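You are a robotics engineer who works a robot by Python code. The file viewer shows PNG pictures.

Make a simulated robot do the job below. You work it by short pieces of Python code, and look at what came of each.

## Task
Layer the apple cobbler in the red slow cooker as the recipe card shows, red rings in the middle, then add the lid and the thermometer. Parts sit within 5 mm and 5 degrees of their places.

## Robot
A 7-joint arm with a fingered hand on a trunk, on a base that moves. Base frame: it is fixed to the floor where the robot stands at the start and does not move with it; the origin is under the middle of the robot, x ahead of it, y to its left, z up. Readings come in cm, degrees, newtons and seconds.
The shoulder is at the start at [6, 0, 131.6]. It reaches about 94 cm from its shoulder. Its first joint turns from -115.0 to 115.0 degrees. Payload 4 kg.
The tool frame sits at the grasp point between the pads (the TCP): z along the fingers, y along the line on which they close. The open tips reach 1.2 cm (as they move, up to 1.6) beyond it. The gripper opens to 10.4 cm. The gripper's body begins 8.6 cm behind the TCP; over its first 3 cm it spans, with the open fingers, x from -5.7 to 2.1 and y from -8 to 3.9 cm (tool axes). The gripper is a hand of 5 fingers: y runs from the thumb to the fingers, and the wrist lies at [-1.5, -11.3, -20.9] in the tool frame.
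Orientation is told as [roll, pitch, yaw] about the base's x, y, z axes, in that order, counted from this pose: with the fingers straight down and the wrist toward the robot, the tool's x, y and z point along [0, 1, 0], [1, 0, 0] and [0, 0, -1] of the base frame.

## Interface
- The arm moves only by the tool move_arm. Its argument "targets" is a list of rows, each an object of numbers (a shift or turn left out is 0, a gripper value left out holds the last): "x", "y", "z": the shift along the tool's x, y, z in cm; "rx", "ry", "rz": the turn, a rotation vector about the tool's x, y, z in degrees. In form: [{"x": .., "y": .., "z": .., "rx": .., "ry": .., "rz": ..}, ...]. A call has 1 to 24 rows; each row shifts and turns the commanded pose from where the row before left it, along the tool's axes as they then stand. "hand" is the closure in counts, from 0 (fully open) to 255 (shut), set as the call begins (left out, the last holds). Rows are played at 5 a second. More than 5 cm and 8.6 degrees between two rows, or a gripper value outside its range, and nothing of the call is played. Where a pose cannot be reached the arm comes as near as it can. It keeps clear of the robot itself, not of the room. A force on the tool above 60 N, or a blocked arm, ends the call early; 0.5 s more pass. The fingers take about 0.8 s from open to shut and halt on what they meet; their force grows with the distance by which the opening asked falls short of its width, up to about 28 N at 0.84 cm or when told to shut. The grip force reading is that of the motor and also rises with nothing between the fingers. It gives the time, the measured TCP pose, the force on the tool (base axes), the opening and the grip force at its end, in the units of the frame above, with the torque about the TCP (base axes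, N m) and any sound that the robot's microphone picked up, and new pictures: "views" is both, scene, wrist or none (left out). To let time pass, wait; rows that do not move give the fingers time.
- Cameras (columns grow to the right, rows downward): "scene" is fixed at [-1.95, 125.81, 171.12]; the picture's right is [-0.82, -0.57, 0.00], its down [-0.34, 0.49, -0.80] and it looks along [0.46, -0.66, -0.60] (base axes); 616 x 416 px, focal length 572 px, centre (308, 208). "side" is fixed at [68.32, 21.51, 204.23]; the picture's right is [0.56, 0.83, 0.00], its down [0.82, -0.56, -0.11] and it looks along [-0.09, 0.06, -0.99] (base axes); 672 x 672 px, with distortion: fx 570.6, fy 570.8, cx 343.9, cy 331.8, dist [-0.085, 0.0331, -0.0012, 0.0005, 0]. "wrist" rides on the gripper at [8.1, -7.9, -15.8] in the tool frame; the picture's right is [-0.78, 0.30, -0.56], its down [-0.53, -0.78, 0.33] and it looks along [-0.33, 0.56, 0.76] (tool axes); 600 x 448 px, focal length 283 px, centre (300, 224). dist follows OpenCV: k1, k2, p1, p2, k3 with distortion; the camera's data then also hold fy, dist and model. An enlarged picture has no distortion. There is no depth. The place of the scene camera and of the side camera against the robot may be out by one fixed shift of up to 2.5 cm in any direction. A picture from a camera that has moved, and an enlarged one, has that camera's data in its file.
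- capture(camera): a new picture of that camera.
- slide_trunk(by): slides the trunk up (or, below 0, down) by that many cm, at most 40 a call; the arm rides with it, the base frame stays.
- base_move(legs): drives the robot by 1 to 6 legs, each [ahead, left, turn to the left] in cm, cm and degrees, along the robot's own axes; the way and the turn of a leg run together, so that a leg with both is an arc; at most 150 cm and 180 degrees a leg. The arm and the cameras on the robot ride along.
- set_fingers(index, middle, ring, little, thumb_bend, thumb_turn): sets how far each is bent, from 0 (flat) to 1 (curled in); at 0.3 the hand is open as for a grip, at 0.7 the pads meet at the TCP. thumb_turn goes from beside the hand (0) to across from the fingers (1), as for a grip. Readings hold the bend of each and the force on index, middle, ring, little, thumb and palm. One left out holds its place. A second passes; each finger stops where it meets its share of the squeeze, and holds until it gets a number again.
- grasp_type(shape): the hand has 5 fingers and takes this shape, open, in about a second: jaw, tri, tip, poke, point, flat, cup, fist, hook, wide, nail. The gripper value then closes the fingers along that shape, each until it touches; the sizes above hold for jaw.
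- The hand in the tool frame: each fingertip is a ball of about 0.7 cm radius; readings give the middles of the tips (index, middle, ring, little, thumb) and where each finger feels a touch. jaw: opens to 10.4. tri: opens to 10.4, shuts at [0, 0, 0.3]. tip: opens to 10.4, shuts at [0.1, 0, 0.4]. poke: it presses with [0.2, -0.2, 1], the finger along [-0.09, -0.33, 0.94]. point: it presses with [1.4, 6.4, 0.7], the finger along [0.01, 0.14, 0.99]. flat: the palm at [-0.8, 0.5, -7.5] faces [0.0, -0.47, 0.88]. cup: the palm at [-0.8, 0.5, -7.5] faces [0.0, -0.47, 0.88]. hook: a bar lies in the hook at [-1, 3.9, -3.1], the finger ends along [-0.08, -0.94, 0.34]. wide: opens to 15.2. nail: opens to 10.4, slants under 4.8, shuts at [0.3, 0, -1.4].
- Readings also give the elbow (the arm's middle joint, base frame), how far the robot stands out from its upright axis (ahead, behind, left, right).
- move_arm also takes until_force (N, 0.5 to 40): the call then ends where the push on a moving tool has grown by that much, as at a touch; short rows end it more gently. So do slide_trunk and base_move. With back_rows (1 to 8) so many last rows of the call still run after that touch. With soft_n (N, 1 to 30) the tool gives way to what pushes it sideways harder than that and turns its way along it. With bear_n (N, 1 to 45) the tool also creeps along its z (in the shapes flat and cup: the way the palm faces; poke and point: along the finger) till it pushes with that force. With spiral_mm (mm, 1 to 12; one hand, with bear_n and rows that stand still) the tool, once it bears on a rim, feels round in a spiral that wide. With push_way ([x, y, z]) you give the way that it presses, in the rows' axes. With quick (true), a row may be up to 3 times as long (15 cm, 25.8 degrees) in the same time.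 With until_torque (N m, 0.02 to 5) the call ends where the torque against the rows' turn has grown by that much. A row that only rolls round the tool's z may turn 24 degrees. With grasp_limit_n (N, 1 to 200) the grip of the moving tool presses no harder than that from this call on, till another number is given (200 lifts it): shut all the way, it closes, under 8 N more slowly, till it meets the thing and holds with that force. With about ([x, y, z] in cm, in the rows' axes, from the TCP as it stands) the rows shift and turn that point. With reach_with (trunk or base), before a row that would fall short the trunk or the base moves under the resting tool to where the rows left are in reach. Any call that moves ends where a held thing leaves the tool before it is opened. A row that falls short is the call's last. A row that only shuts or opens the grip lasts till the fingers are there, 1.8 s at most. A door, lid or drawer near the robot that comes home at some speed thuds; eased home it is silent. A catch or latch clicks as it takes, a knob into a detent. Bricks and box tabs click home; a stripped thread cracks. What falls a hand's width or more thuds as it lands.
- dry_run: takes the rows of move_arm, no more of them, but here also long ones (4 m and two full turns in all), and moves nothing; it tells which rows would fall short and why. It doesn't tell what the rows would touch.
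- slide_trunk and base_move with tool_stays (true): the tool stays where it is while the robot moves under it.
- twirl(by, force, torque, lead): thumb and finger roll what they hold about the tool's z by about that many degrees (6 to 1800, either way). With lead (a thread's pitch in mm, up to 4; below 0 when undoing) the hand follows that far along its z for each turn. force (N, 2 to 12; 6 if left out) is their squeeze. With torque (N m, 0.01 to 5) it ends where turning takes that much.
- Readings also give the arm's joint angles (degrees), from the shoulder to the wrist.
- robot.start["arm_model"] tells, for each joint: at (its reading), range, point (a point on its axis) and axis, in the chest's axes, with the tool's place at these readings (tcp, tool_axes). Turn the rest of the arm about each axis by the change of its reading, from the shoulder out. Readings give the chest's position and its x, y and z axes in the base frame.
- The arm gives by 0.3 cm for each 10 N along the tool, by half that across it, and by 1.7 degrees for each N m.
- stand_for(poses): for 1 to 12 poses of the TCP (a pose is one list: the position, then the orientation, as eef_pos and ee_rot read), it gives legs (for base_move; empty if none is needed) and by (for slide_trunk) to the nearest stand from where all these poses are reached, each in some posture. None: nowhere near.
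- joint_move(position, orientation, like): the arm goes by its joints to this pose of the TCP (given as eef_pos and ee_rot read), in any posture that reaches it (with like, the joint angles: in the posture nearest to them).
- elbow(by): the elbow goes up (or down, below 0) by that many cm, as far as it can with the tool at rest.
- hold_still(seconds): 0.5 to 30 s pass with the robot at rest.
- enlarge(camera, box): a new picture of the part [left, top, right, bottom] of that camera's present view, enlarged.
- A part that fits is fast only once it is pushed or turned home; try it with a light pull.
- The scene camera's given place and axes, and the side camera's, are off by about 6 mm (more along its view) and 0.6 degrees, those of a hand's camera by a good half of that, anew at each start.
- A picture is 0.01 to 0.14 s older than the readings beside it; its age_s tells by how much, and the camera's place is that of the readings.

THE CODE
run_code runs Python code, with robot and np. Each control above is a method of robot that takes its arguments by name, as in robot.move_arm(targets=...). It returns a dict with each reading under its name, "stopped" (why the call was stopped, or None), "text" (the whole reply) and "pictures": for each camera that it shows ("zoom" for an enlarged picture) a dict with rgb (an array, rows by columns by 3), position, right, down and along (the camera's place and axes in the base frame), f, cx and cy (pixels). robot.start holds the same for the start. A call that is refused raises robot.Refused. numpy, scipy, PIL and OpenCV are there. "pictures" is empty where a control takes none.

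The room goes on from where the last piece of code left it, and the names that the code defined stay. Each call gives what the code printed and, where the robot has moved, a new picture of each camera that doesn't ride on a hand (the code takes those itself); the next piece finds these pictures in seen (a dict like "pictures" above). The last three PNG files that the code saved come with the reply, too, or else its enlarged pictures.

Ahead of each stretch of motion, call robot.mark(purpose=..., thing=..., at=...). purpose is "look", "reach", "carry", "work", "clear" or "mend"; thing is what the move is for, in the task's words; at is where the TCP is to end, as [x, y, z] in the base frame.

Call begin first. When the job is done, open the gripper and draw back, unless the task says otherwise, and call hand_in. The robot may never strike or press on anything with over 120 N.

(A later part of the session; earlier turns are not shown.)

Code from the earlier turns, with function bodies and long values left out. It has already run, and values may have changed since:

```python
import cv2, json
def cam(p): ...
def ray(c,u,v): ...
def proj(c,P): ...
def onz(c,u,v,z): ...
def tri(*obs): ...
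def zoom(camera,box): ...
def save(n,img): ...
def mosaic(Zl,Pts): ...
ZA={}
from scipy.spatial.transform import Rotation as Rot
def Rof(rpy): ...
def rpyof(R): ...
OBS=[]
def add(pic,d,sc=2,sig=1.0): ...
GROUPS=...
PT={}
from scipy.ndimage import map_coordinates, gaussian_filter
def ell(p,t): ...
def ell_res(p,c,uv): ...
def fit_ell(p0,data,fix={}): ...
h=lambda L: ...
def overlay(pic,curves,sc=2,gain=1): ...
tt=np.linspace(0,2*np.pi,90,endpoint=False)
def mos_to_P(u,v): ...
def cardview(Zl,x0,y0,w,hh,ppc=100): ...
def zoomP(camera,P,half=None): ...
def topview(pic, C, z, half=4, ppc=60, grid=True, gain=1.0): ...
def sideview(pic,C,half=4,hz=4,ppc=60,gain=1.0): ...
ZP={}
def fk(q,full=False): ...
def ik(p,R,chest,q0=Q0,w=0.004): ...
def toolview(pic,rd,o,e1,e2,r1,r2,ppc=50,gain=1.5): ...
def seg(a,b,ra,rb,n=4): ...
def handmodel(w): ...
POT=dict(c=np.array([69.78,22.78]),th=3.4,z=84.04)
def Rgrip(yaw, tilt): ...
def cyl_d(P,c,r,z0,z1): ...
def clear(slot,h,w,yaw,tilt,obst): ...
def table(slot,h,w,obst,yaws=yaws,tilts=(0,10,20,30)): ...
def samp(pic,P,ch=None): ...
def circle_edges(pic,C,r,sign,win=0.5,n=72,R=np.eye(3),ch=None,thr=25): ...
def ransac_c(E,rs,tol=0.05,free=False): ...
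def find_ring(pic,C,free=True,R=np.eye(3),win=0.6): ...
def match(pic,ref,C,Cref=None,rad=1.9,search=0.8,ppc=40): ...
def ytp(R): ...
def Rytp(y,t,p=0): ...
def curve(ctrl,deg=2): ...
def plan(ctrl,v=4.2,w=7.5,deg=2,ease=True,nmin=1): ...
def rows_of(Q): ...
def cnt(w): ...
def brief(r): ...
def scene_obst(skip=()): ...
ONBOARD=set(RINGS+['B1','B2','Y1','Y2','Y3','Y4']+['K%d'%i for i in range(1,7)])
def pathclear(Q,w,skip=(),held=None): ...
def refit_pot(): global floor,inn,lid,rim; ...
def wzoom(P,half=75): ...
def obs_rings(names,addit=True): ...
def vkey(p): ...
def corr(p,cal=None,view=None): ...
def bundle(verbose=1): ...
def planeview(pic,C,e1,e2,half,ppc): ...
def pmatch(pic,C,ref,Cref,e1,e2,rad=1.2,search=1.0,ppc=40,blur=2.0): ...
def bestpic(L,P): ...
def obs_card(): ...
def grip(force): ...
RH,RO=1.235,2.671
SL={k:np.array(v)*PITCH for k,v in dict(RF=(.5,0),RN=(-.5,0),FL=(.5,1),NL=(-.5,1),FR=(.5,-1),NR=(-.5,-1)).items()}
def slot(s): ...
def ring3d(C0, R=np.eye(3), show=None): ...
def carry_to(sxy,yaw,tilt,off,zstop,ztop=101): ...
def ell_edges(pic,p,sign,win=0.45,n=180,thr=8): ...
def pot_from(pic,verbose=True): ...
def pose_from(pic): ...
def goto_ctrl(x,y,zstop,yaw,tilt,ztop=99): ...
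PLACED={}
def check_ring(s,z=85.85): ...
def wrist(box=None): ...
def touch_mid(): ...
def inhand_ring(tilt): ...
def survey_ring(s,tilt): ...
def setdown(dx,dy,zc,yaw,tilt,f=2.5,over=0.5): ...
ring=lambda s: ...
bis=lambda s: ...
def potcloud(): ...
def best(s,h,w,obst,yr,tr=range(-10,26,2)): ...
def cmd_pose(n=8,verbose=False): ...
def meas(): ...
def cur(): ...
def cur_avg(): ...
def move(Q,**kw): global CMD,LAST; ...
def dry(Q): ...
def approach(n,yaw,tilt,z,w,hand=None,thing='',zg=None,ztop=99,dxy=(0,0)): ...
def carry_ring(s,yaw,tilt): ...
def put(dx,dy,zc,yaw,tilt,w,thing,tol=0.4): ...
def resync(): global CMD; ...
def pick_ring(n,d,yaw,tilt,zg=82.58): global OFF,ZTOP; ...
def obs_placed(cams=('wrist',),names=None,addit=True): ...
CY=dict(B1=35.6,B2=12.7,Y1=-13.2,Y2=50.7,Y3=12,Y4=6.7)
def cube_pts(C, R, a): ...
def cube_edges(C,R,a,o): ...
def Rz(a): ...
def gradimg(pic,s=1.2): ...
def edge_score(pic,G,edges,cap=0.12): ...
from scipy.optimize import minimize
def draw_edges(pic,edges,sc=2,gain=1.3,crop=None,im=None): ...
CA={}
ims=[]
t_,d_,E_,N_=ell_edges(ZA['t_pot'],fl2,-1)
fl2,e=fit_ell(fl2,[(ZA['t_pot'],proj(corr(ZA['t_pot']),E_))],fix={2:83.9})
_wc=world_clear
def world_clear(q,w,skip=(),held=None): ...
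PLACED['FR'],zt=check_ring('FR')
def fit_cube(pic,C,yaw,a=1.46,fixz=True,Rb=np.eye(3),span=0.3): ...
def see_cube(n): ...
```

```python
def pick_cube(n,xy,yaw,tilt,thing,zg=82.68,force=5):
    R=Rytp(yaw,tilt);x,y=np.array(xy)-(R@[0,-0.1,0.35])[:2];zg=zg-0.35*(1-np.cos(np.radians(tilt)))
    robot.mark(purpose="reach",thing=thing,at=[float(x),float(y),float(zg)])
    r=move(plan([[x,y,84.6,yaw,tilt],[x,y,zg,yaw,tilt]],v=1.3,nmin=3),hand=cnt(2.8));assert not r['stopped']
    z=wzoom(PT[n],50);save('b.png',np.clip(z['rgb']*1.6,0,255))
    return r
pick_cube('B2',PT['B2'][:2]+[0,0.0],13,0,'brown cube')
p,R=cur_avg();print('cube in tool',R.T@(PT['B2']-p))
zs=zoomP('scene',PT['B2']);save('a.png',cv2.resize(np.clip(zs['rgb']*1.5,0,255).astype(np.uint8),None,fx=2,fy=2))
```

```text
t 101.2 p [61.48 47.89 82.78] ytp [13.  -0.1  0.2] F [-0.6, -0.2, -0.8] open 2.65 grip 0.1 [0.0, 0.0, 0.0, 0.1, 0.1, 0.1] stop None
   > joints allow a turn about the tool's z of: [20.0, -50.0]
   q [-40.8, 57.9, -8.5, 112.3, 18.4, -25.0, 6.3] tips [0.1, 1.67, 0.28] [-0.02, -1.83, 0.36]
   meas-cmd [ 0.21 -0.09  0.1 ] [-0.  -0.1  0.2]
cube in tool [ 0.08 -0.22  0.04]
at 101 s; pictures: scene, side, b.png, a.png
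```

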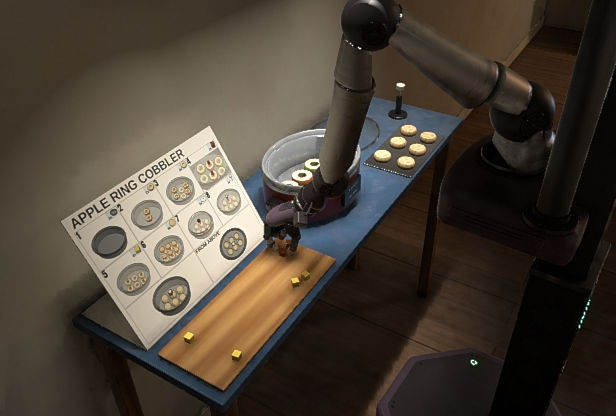

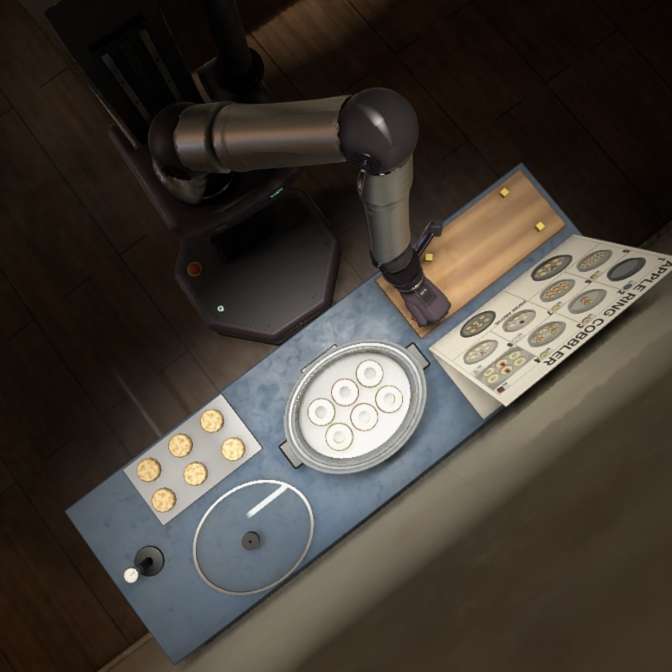

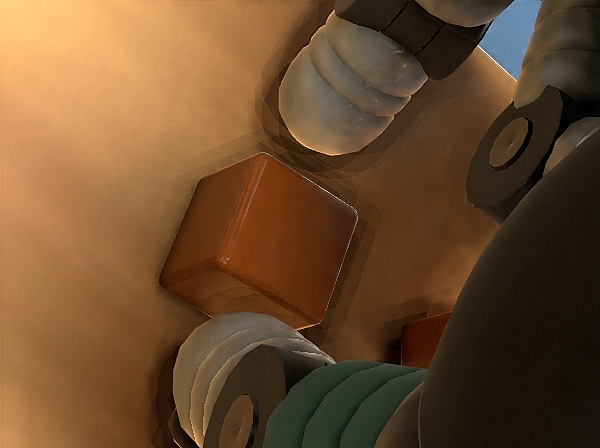

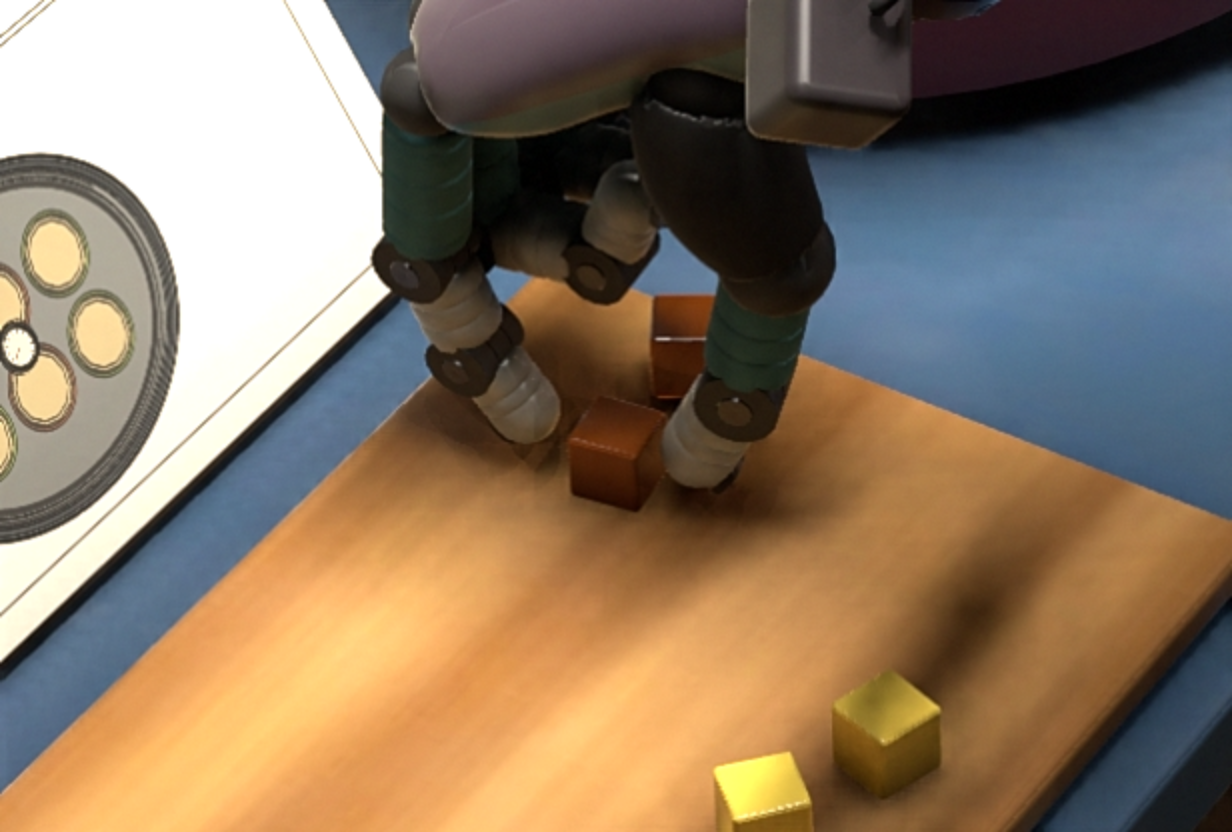

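```python
r=move([dict(z=0.1,y=-0.08)],hand=255,grasp_limit_n=5)
def inhand_cube(ztop,tilt,show='a.png',span=0.3):
    p,R=meas();up=Rytp(0,tilt).T@[0,0,1];z=wzoom(p,50);Rl=z['R']@Rytp(0,tilt).T
    C0=z['tcp']+z['R']@(up*ztop+[0,-0.1,0]);C,yw,sc,E=fit_cube(z,C0,0,Rb=Rl,span=span)
    o=z['R'].T@(C-z['tcp']);print('  cube top in tool',o,'turn',round(yw,1),sc)
    if show: save(show,draw_edges(z,E,gain=1.7))
    return o,yw,z
ZTOP=82.7-cur_avg()[0][2];print(ZTOP)
OFF,yw,z=inhand_cube(ZTOP,0)
zs=zoomP('scene',PT['B2']);save('b.png',cv2.resize(np.clip(zs['rgb']*1.5,0,255).astype(np.uint8),None,fx=2,fy=2))
```

```text
t 102.1 p [61.32 47.91 82.7 ] ytp [13.  -0.1  0.2] F [-0.3, 0.1, -0.3] open 0.74 grip 5.3 [3.2, 0.1, 0.1, 0.0, 3.3, 0.1] stop None
   > touch: [[0.11, 0.69, 0.45], -, -, -, [0.07, -0.73, 0.44]]
   > joints allow a turn about the tool's z of: [20.0, -50.0]
   q [-41.0, 58.0, -8.5, 112.4, 18.6, -25.1, 6.3] tips [0.08, 1.24, 0.5] [-0.03, -1.33, 0.27]
   meas-cmd [ 0.12 -0.06  0.12] [-0.  -0.1  0.2]
0.010397586722476149
  cube top in tool [ 0.01 -0.02 -0.01] turn 0.8 4.7
at 102 s; pictures: scene, side, a.png, b.png
```

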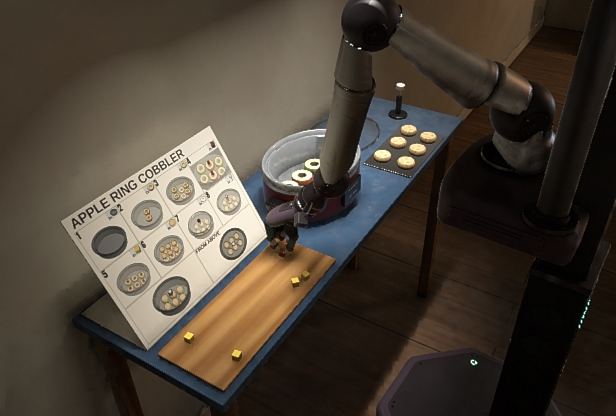

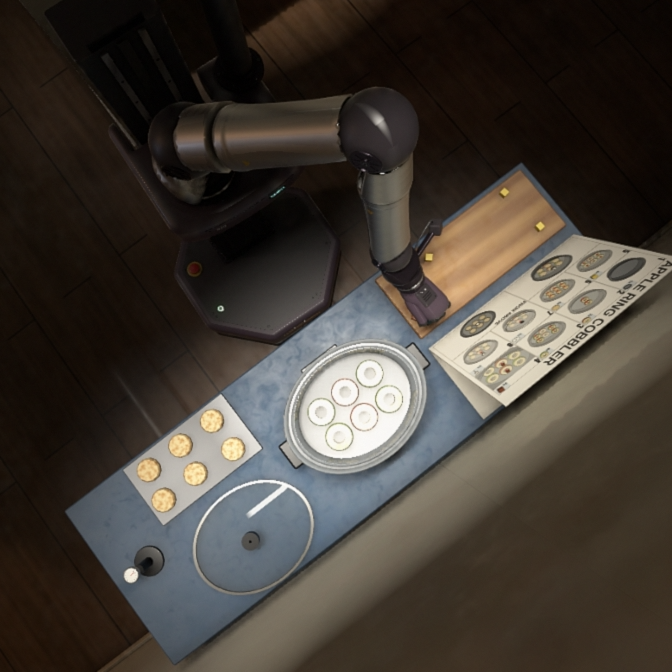

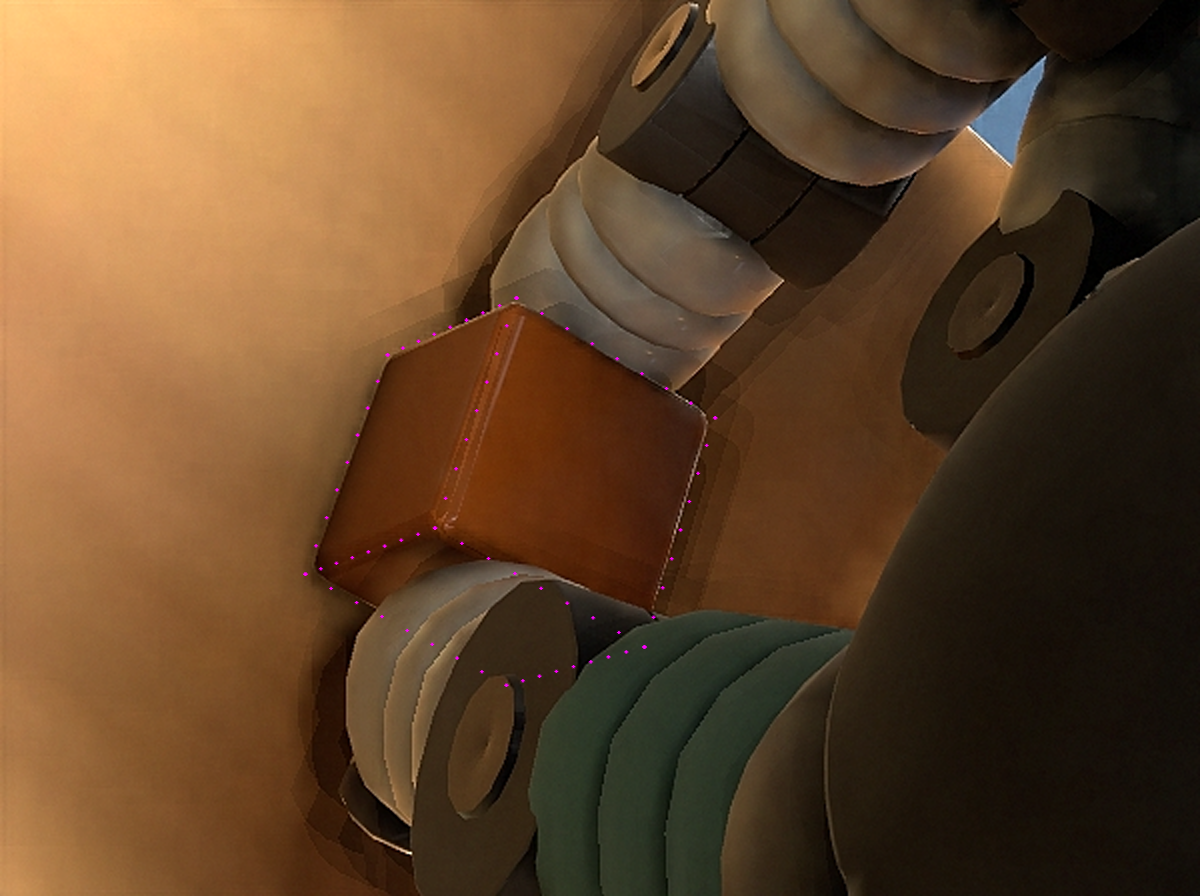

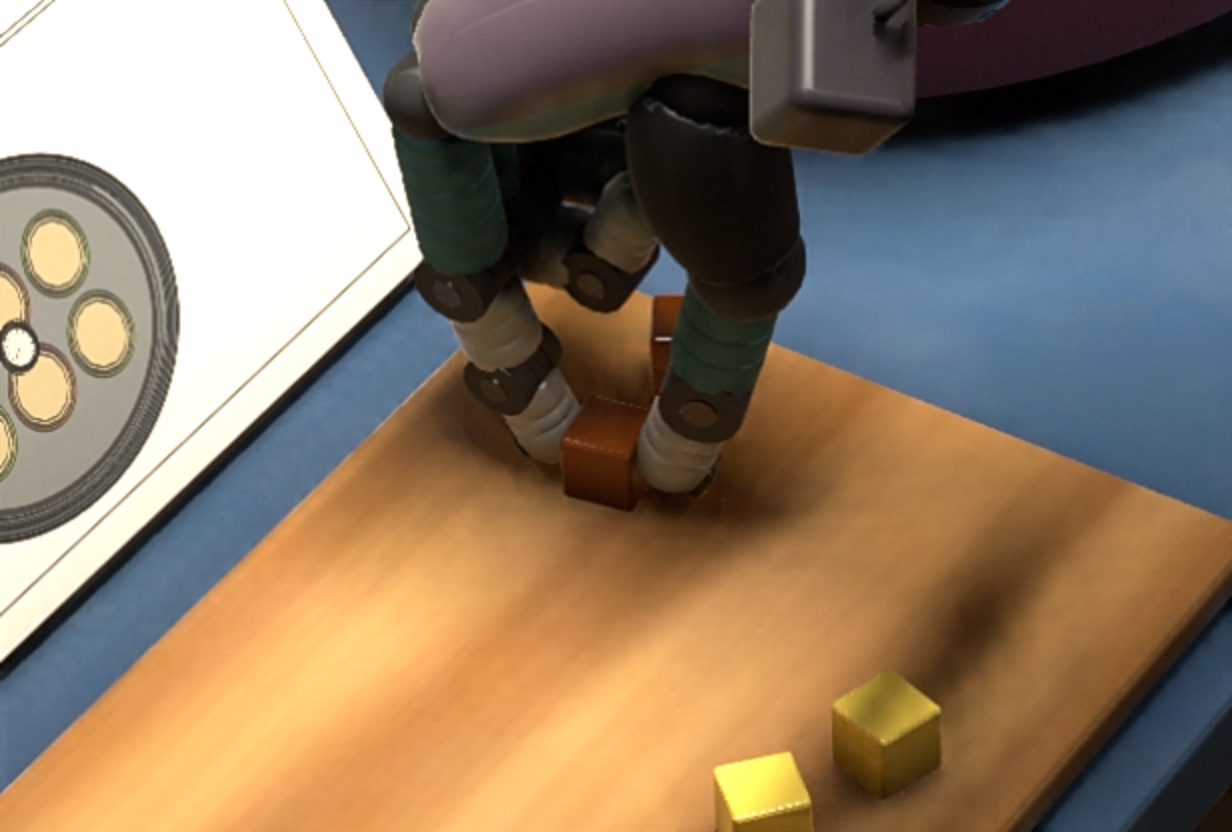

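```python
ONBOARD.discard('B2')
ZR=85.83
def carry_cube(s,tilt,thing,yaw=3.3):
    global YW
    YW=yaw-yw
    ctrl=carry_to(PLACED[s][:2],YW,tilt,OFF,ZR+2.05-ZTOP,99);Q=plan(ctrl);print(len(Q),'rows');pathclear(Q[1:],1.5);assert dry(Q)
    robot.mark(purpose="carry",thing=thing,at=[float(ctrl[-1][0]),float(ctrl[-1][1]),ZR+1.25])
    r=move(Q);assert not r['stopped']
    return align(s,tilt)
def align(s,tilt):
    o,yw2,z=inhand_cube(ZTOP,tilt,show=None,span=0.18);Cc=z['tcp']+z['R']@o
    P=np.array([*PLACED[s][:2],ZR]);z2=wzoom(P,75);C,sc,k,e=find_ring(z2,P,win=0.45);print('  ring by wrist',C-P,sc,k,e)
    d=(C-z2['tcp'])-(Cc-z['tcp']);print('  hole - cube',d,'cube yaw',ytp(z['R'])[0]+yw2)
    p,R=cur_avg();print('  by poses: hole - cube',(P-(p+R@o)),' meas-cmd',p-cur()[0])
    Rl=z['R']@Rytp(0,tilt).T
    im=draw_edges(z2,cube_edges(z2['tcp']+z2['R']@o,Rl@Rz(yw2),1.46,corr(z2)['position']),gain=1.4)
    for rr in (RH,RO):
        for u,v in proj(corr(z2),C+rr*np.c_[np.cos(tt),np.sin(tt),0*tt])*2: cv2.circle(im,(int(u),int(v)),1,(0,255,255),-1)
    save('a.png',im)
    return d
d=carry_cube('RF',0,'brown cube')
zs=zoomP('scene',PLACED['RF']+[0,0,2]);save('b.png',cv2.resize(np.clip(zs['rgb']*1.3,0,255).astype(np.uint8),None,fx=2,fy=2))
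```

```text
13 rows
clear pot/card/parts [2.3 7.  2.7]
t 105.3 p [72.85 23.28 88.13] ytp [ 2.7 -0.3  0. ] F [-0.1, -1.0, -0.1] open 0.56 grip 4.8 [5.8, 0.1, 0.0, 0.0, 5.7, 0.0] stop None
   > touch: [[0.16, 0.8, 0.54], -, -, -, [0.07, -0.73, 0.34]]
   > joints allow a turn about the tool's z of: [200.0, -200.0]
   q [10.4, 51.5, 7.4, 106.1, -2.8, -13.9, -7.5] tips [0.08, 1.24, 0.5] [-0.02, -1.19, 0.34]
   meas-cmd [-0.31 -0.    0.26] [ 0.18 -0.3   0.  ]
  cube top in tool [ 0.03  0.03 -0.01] turn 0.5 4.7
  ring by wrist [ 0.05 -0.02  0.  ] 0.99 [40, 47] 0.018
  hole - cube [ 0.31 -0.06 -2.31] cube yaw 3.1346285369185187
  by poses: hole - cube [ 0.26 -0.03 -2.31]  meas-cmd [-0.31  0.    0.26]
at 105 s; pictures: scene, side, a.png, b.png
```

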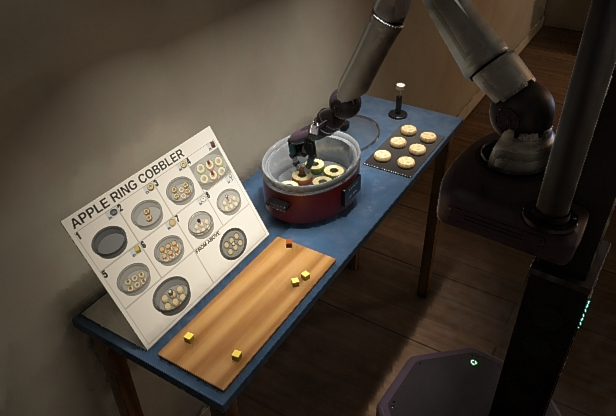

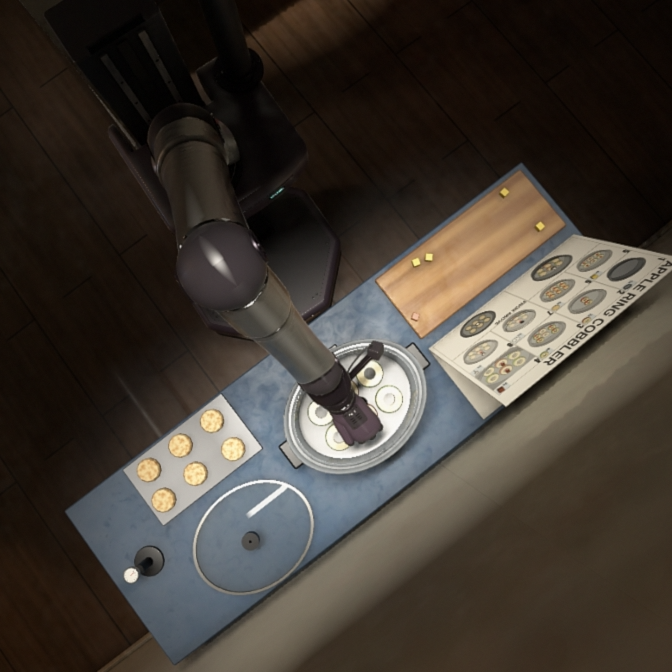

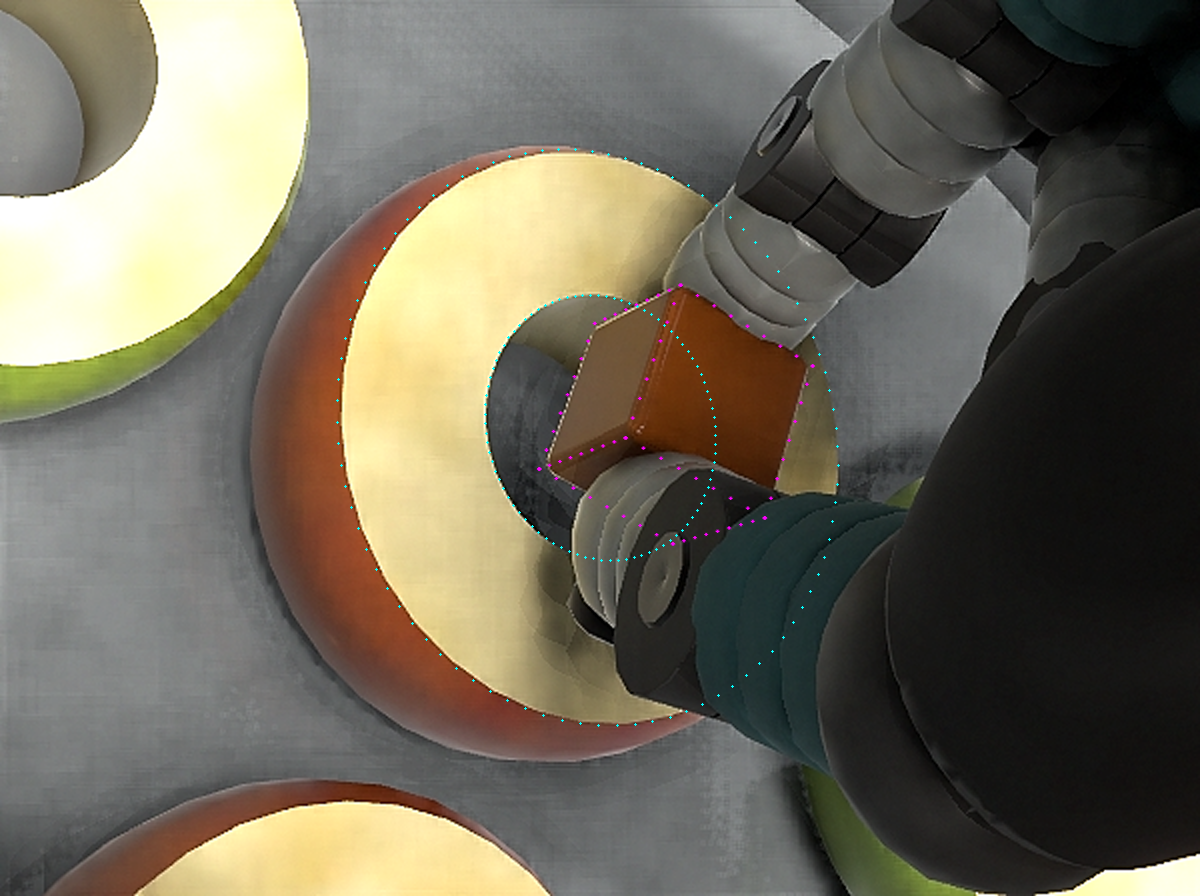

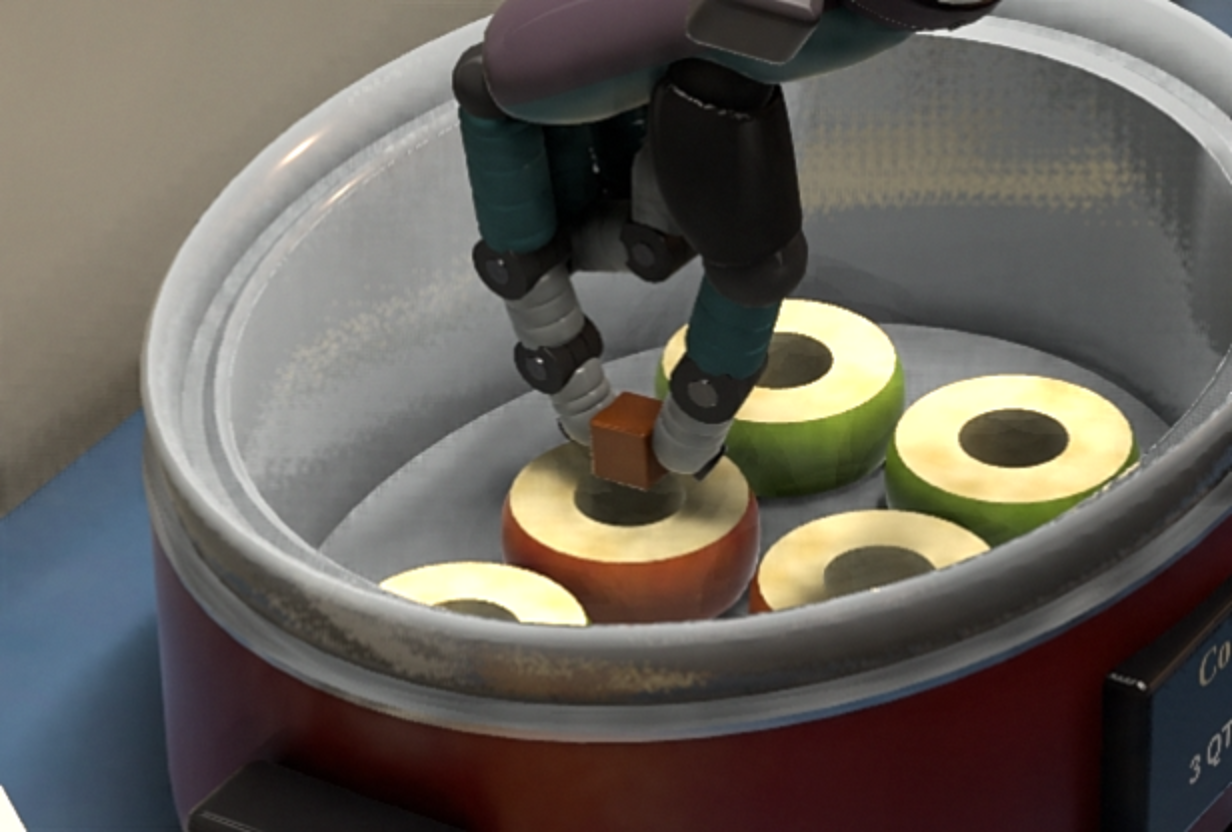

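```python
ZR=85.75
pc,Rc=cur()
Q=np.array([[pc[0]+0.04,pc[1]-0.07,z_,YW,0,0] for z_ in (87.7,87.5,87.35,87.35)])
r=move(Q,until_force=2)
d=align('RF',0)
```

```text
t 106.4 p [73.09 23.19 87.45] ytp [ 2.7 -0.3 -0.1] F [-0.2, -0.6, -0.9] open 0.55 grip 4.4 [5.5, 0.1, 0.0, 0.0, 5.5, 0.0] stop None
   > touch: [[0.03, 0.69, 0.51], -, -, -, [0.03, -0.64, 0.45]]
   > joints allow a turn about the tool's z of: [200.0, -200.0]
   q [10.2, 52.6, 7.3, 105.3, -2.8, -14.3, -7.5] tips [-0.02, 1.2, 0.51] [-0.02, -1.19, 0.34]
   meas-cmd [-0.12  0.01  0.11] [ 0.2  -0.3  -0.06]
  cube top in tool [ 0.03 -0.   -0.01] turn 0.1 4.6
  ring by wrist [ 0.08 -0.08  0.  ] 0.996 [36, 46] 0.02
  hole - cube [ 0.16 -0.1  -1.76] cube yaw 2.804386881490841
  by poses: hole - cube [ 0.06  0.03 -1.73]  meas-cmd [-0.13  0.05  0.13]
at 106 s; pictures: scene, side, a.png
```

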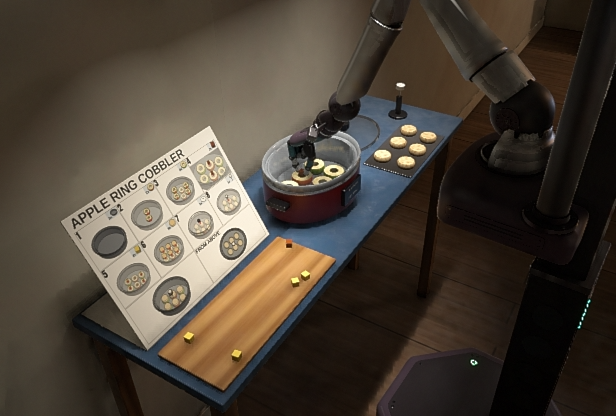

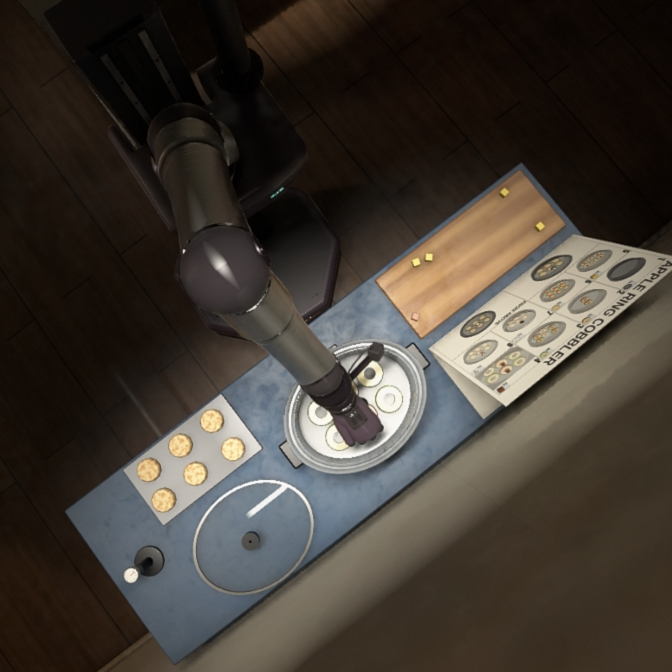

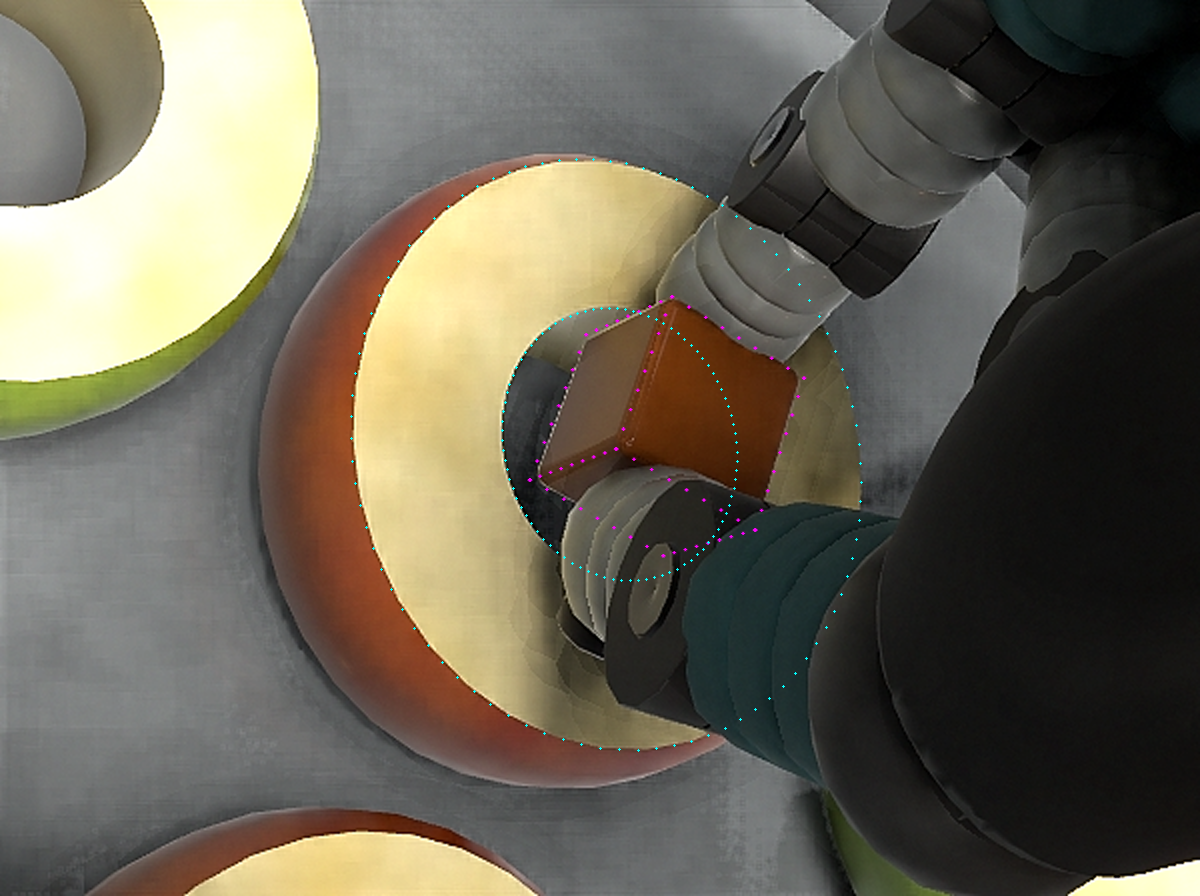

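```python
pc,Rc=cur()
Q=np.array([[pc[0]+0.04,pc[1]-0.04,z_,YW+0.3,0,0] for z_ in (87.25,87.1,86.95,86.8,86.8,86.8)])
r=move(Q,until_force=2)
d=align('RF',0)
zs=zoomP('scene',PLACED['RF']+[0,0,2]);save('b.png',cv2.resize(np.clip(zs['rgb']*1.3,0,255).astype(np.uint8),None,fx=2,fy=2))
```

```text
t 108.0 p [73.3  23.06 87.11] ytp [ 2.7 -0.3 -0.1] F [-0.1, -0.8, 0.0] open 0.55 grip 4.5 [6.0, 0.0, 0.0, 0.0, 5.8, 0.1] stop stopped in row 5: the force on the tool changed by as much as was asked; the commanded pose now lies on the row's line, as far along as the tool got
   > touch: [[0.11, 0.7, 0.5], -, -, -, [-0.07, -0.77, 0.36]]
   > joints allow a turn about the tool's z of: [200.0, -200.0]
   > stopped in row 5: the force on the tool changed by as much as was asked; the commanded pose now lies on the row's line, as far along as the tool got
   q [10.5, 53.2, 7.4, 104.8, -3.0, -14.5, -7.5] tips [0.14, 1.28, 0.48] [0.01, -1.32, 0.39]
   meas-cmd [ 0.1  -0.13  0.06] [-0.02 -0.09  0.17]
  cube top in tool [ 0.03 -0.04 -0.01] turn 0.2 4.6
  ring by wrist [ 0.17 -0.04  0.  ] 0.998 [35, 48] 0.017
  hole - cube [ 0.1   0.03 -1.47] cube yaw 2.9855608569966723
  by poses: hole - cube [-0.1   0.13 -1.42]  meas-cmd [ 0.08 -0.06  0.11]
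at 108 s; pictures: scene, side, a.png, b.png
```

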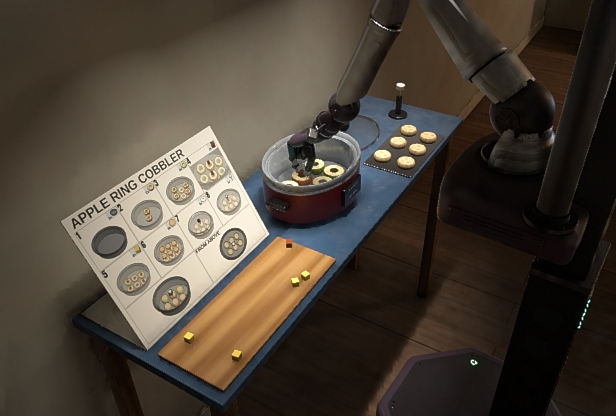

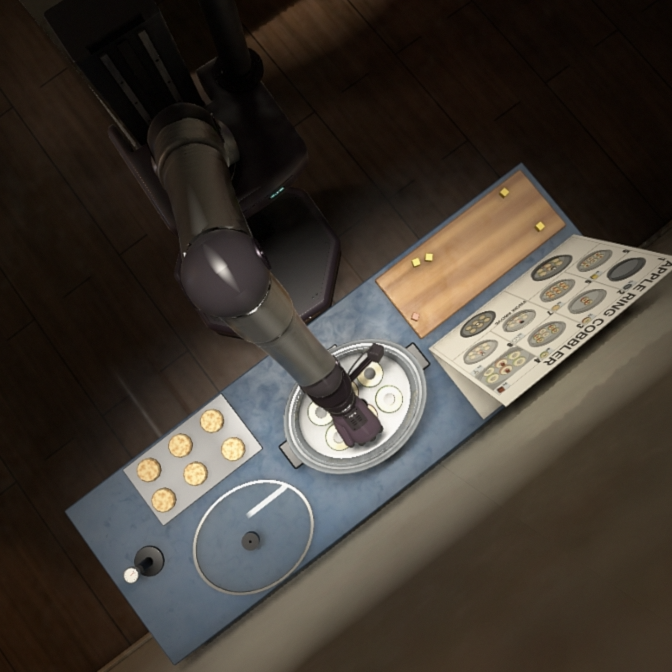

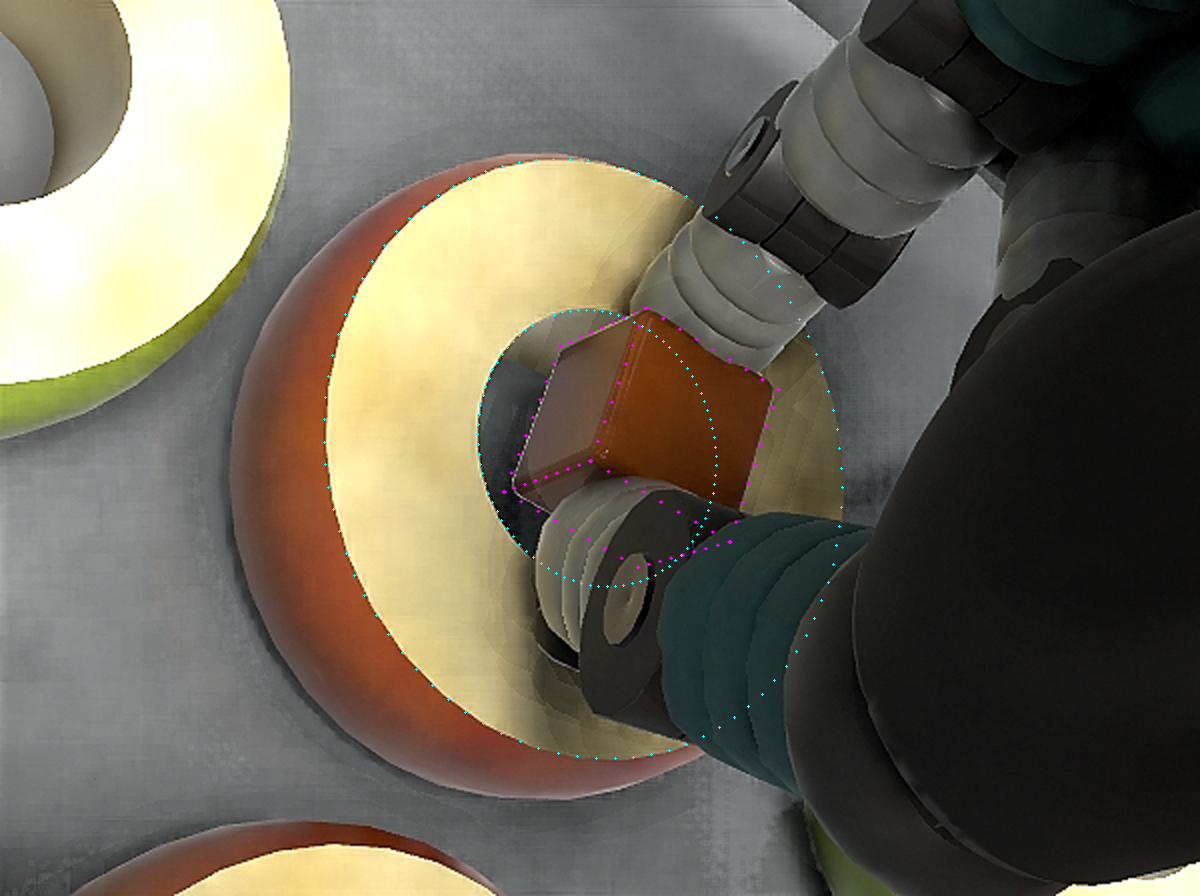

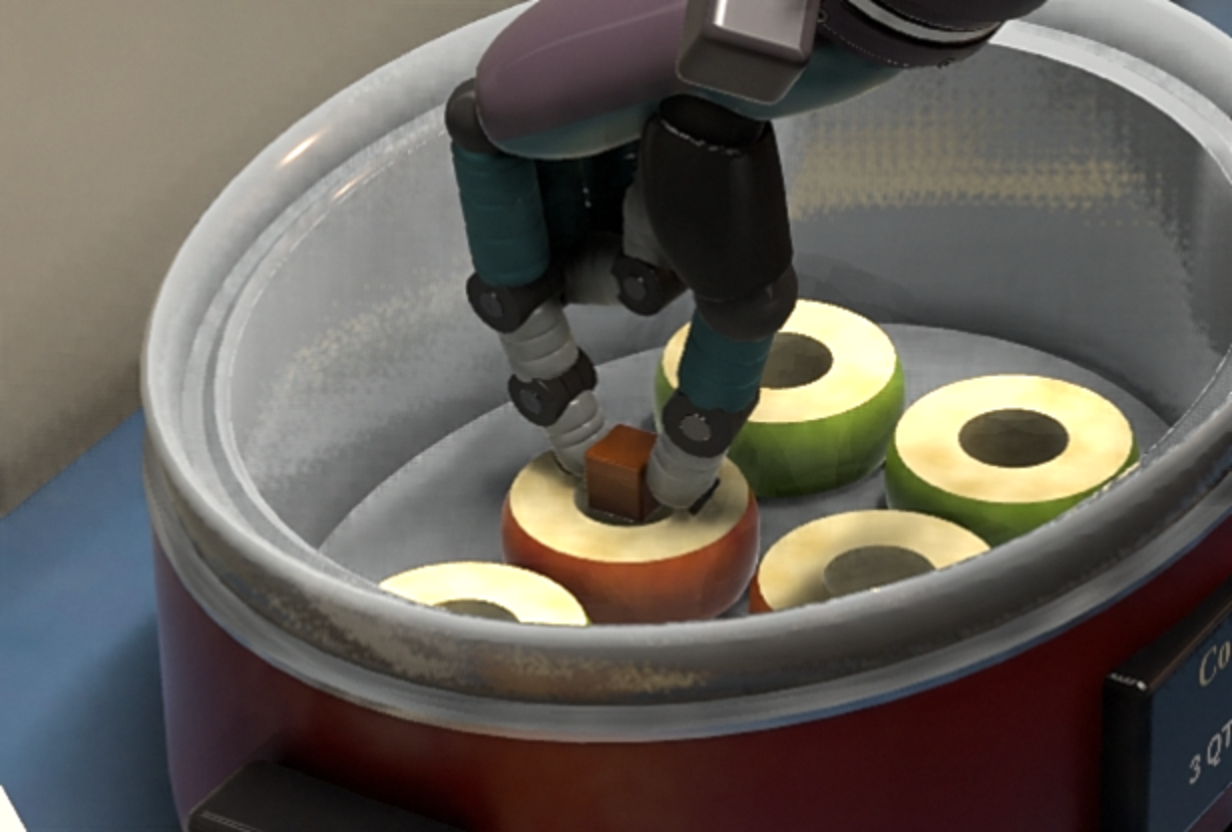

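```python
robot.mark(purpose="clear",thing="brown cube",at=[73.2,23.2,99])
r=move([dict(x=0)],hand=cnt(2.6))
def look_hole(s,show='a.png'):
    P=np.array([*PLACED[s][:2],ZR]);z2=wzoom(P,70);save(show,cv2.resize(np.clip(z2['rgb']*1.3,0,255).astype(np.uint8),None,fx=1.5,fy=1.5))
look_hole('RF')
```

```text
t 109.5 p [73.3  23.07 87.12] ytp [ 2.7 -0.3  0. ] F [0.5, -0.1, -0.4] open 2.84 grip 0.1 [0.0, 0.0, 0.1, 0.1, 0.1, 0.0] stop None
   > mean force: [-0.13, 0.16, 0.06]
   > joints allow a turn about the tool's z of: [200.0, -200.0]
   q [10.4, 53.2, 7.4, 104.8, -3.0, -14.4, -7.5] tips [-0.02, 2.12, 0.4] [0.01, -2.16, 0.25]
   meas-cmd [ 0.1  -0.12  0.07] [-0.02 -0.09  0.27]
at 109 s; pictures: scene, side, a.png
```

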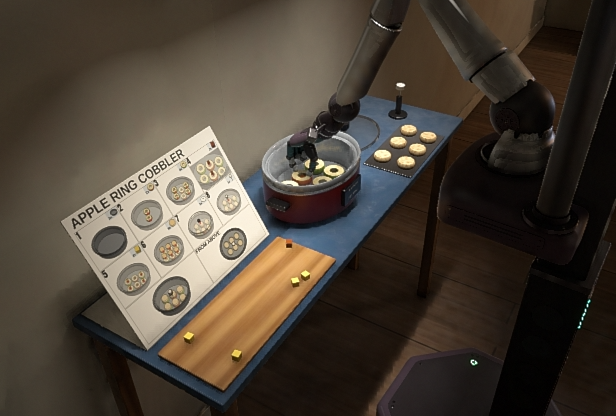

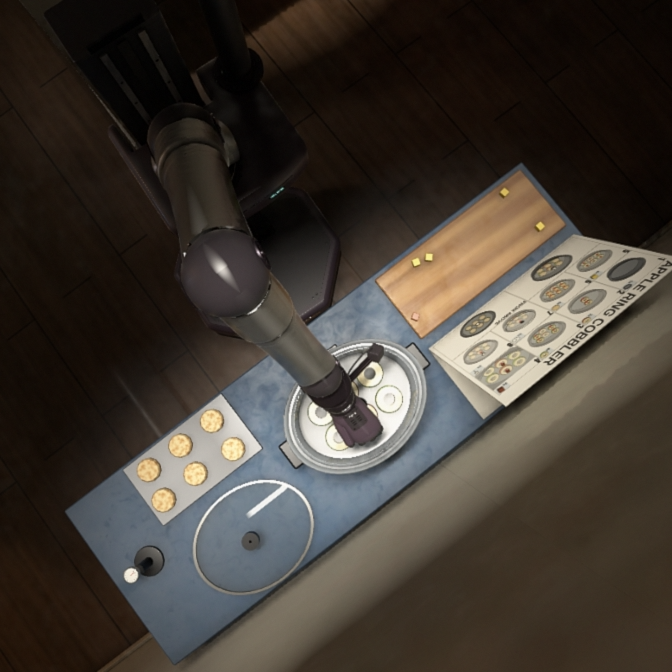

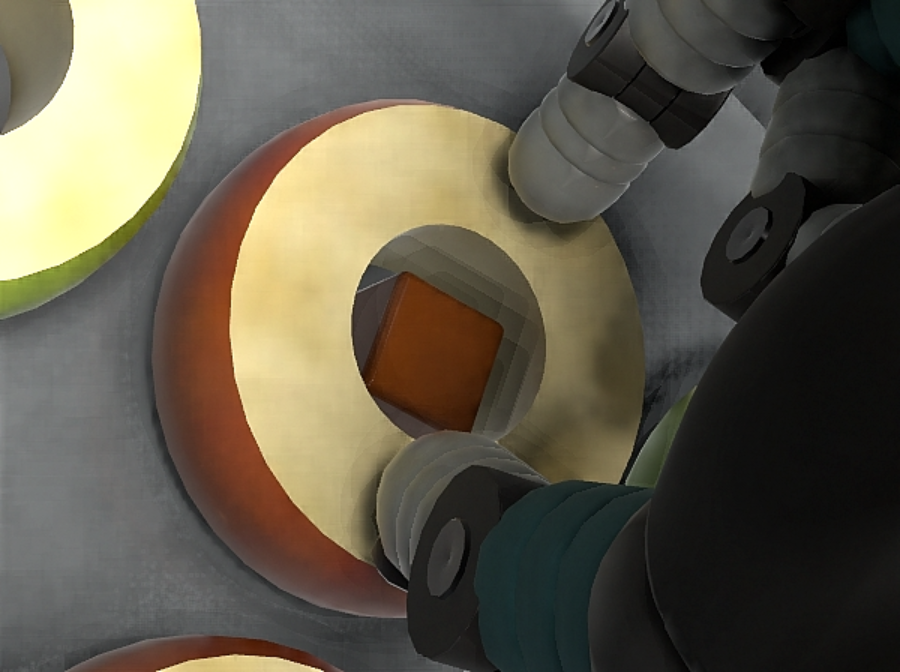

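```python
print([(t,world_clear(np.array([*PT['B1'][:2],82.65,34,t,0]),3,['B1'])) for t in (0,5,10,15)])
approach('B1',34,10,85.3,2.8,thing='brown cube',zg=82.7,ztop=99)
def check_cube(s):
    C,zt=check_ring(s);C2,yw_,sc,E=fit_cube(zt,[C[0],C[1],85.36],3.3)
    best_=(sc,C2,yw_,E)
    for y0 in (-12,18,33,48,-27):
        o=fit_cube(zt,[C[0],C[1],85.36],y0)
        if o[2]>best_[0]+0.2: best_=(o[2],o[0],o[1],o[3])
    sc,C2,yw_,E=best_;loc=Rz(POT['th']).T@(C2-[*POT['c'],0])
    print('   cube err',loc[:2]-SL[s],'turn vs crock',round(yw_-POT['th'],1),sc)
    return draw_edges(zt,E,3,gain=1.0,crop=260)
save('b.png',check_cube('RF'));resync();C,z=see_cube('B1')
```

```text
[(0, array([0.8, 4.8, 9. ])), (5, array([1.2, 4.8, 9. ])), (10, array([1.7, 4.8, 8.9])), (15, array([2.1, 4.7, 8.6]))]
12 rows
clear pot/card/parts [2.1 6.2 1.6]
t 112.6 p [62.12 44.76 85.27] ytp [33.98 10.   -0.1 ] F [-0.1, 0.9, 0.2] open 2.84 grip 0.0 [0.1, 0.0, 0.0, 0.1, 0.0, 0.2] stop None
   > joints allow a turn about the tool's z of: [40.0, -220.0]
   q [-31.9, 52.8, -5.1, 116.3, 3.3, -27.0, -10.7] tips [-0.02, 2.12, 0.4] [0.06, -2.1, 0.35]
   meas-cmd [ 0.16  0.19 -0.03] [-0.02  0.   -0.1 ]
RF [73.14 23.29 85.85] in crock [3.08 0.03] err [-0.12  0.03] 0.996 [72, 72] 0.012
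   cube err [-0.07 -0.13] turn vs crock -3.3 7.1
  resync [-0.03 -0.01  0.04] [-0.01 -0.08  0.07] meas-cmd [ 0.16  0.14 -0.07]
B1 by wrist [-0.09 -0.04  0.  ] 36.1 5.6 rel tcp [-0.19 -0.12 -2.54]
at 113 s; pictures: scene, side, b.png, a.png
```

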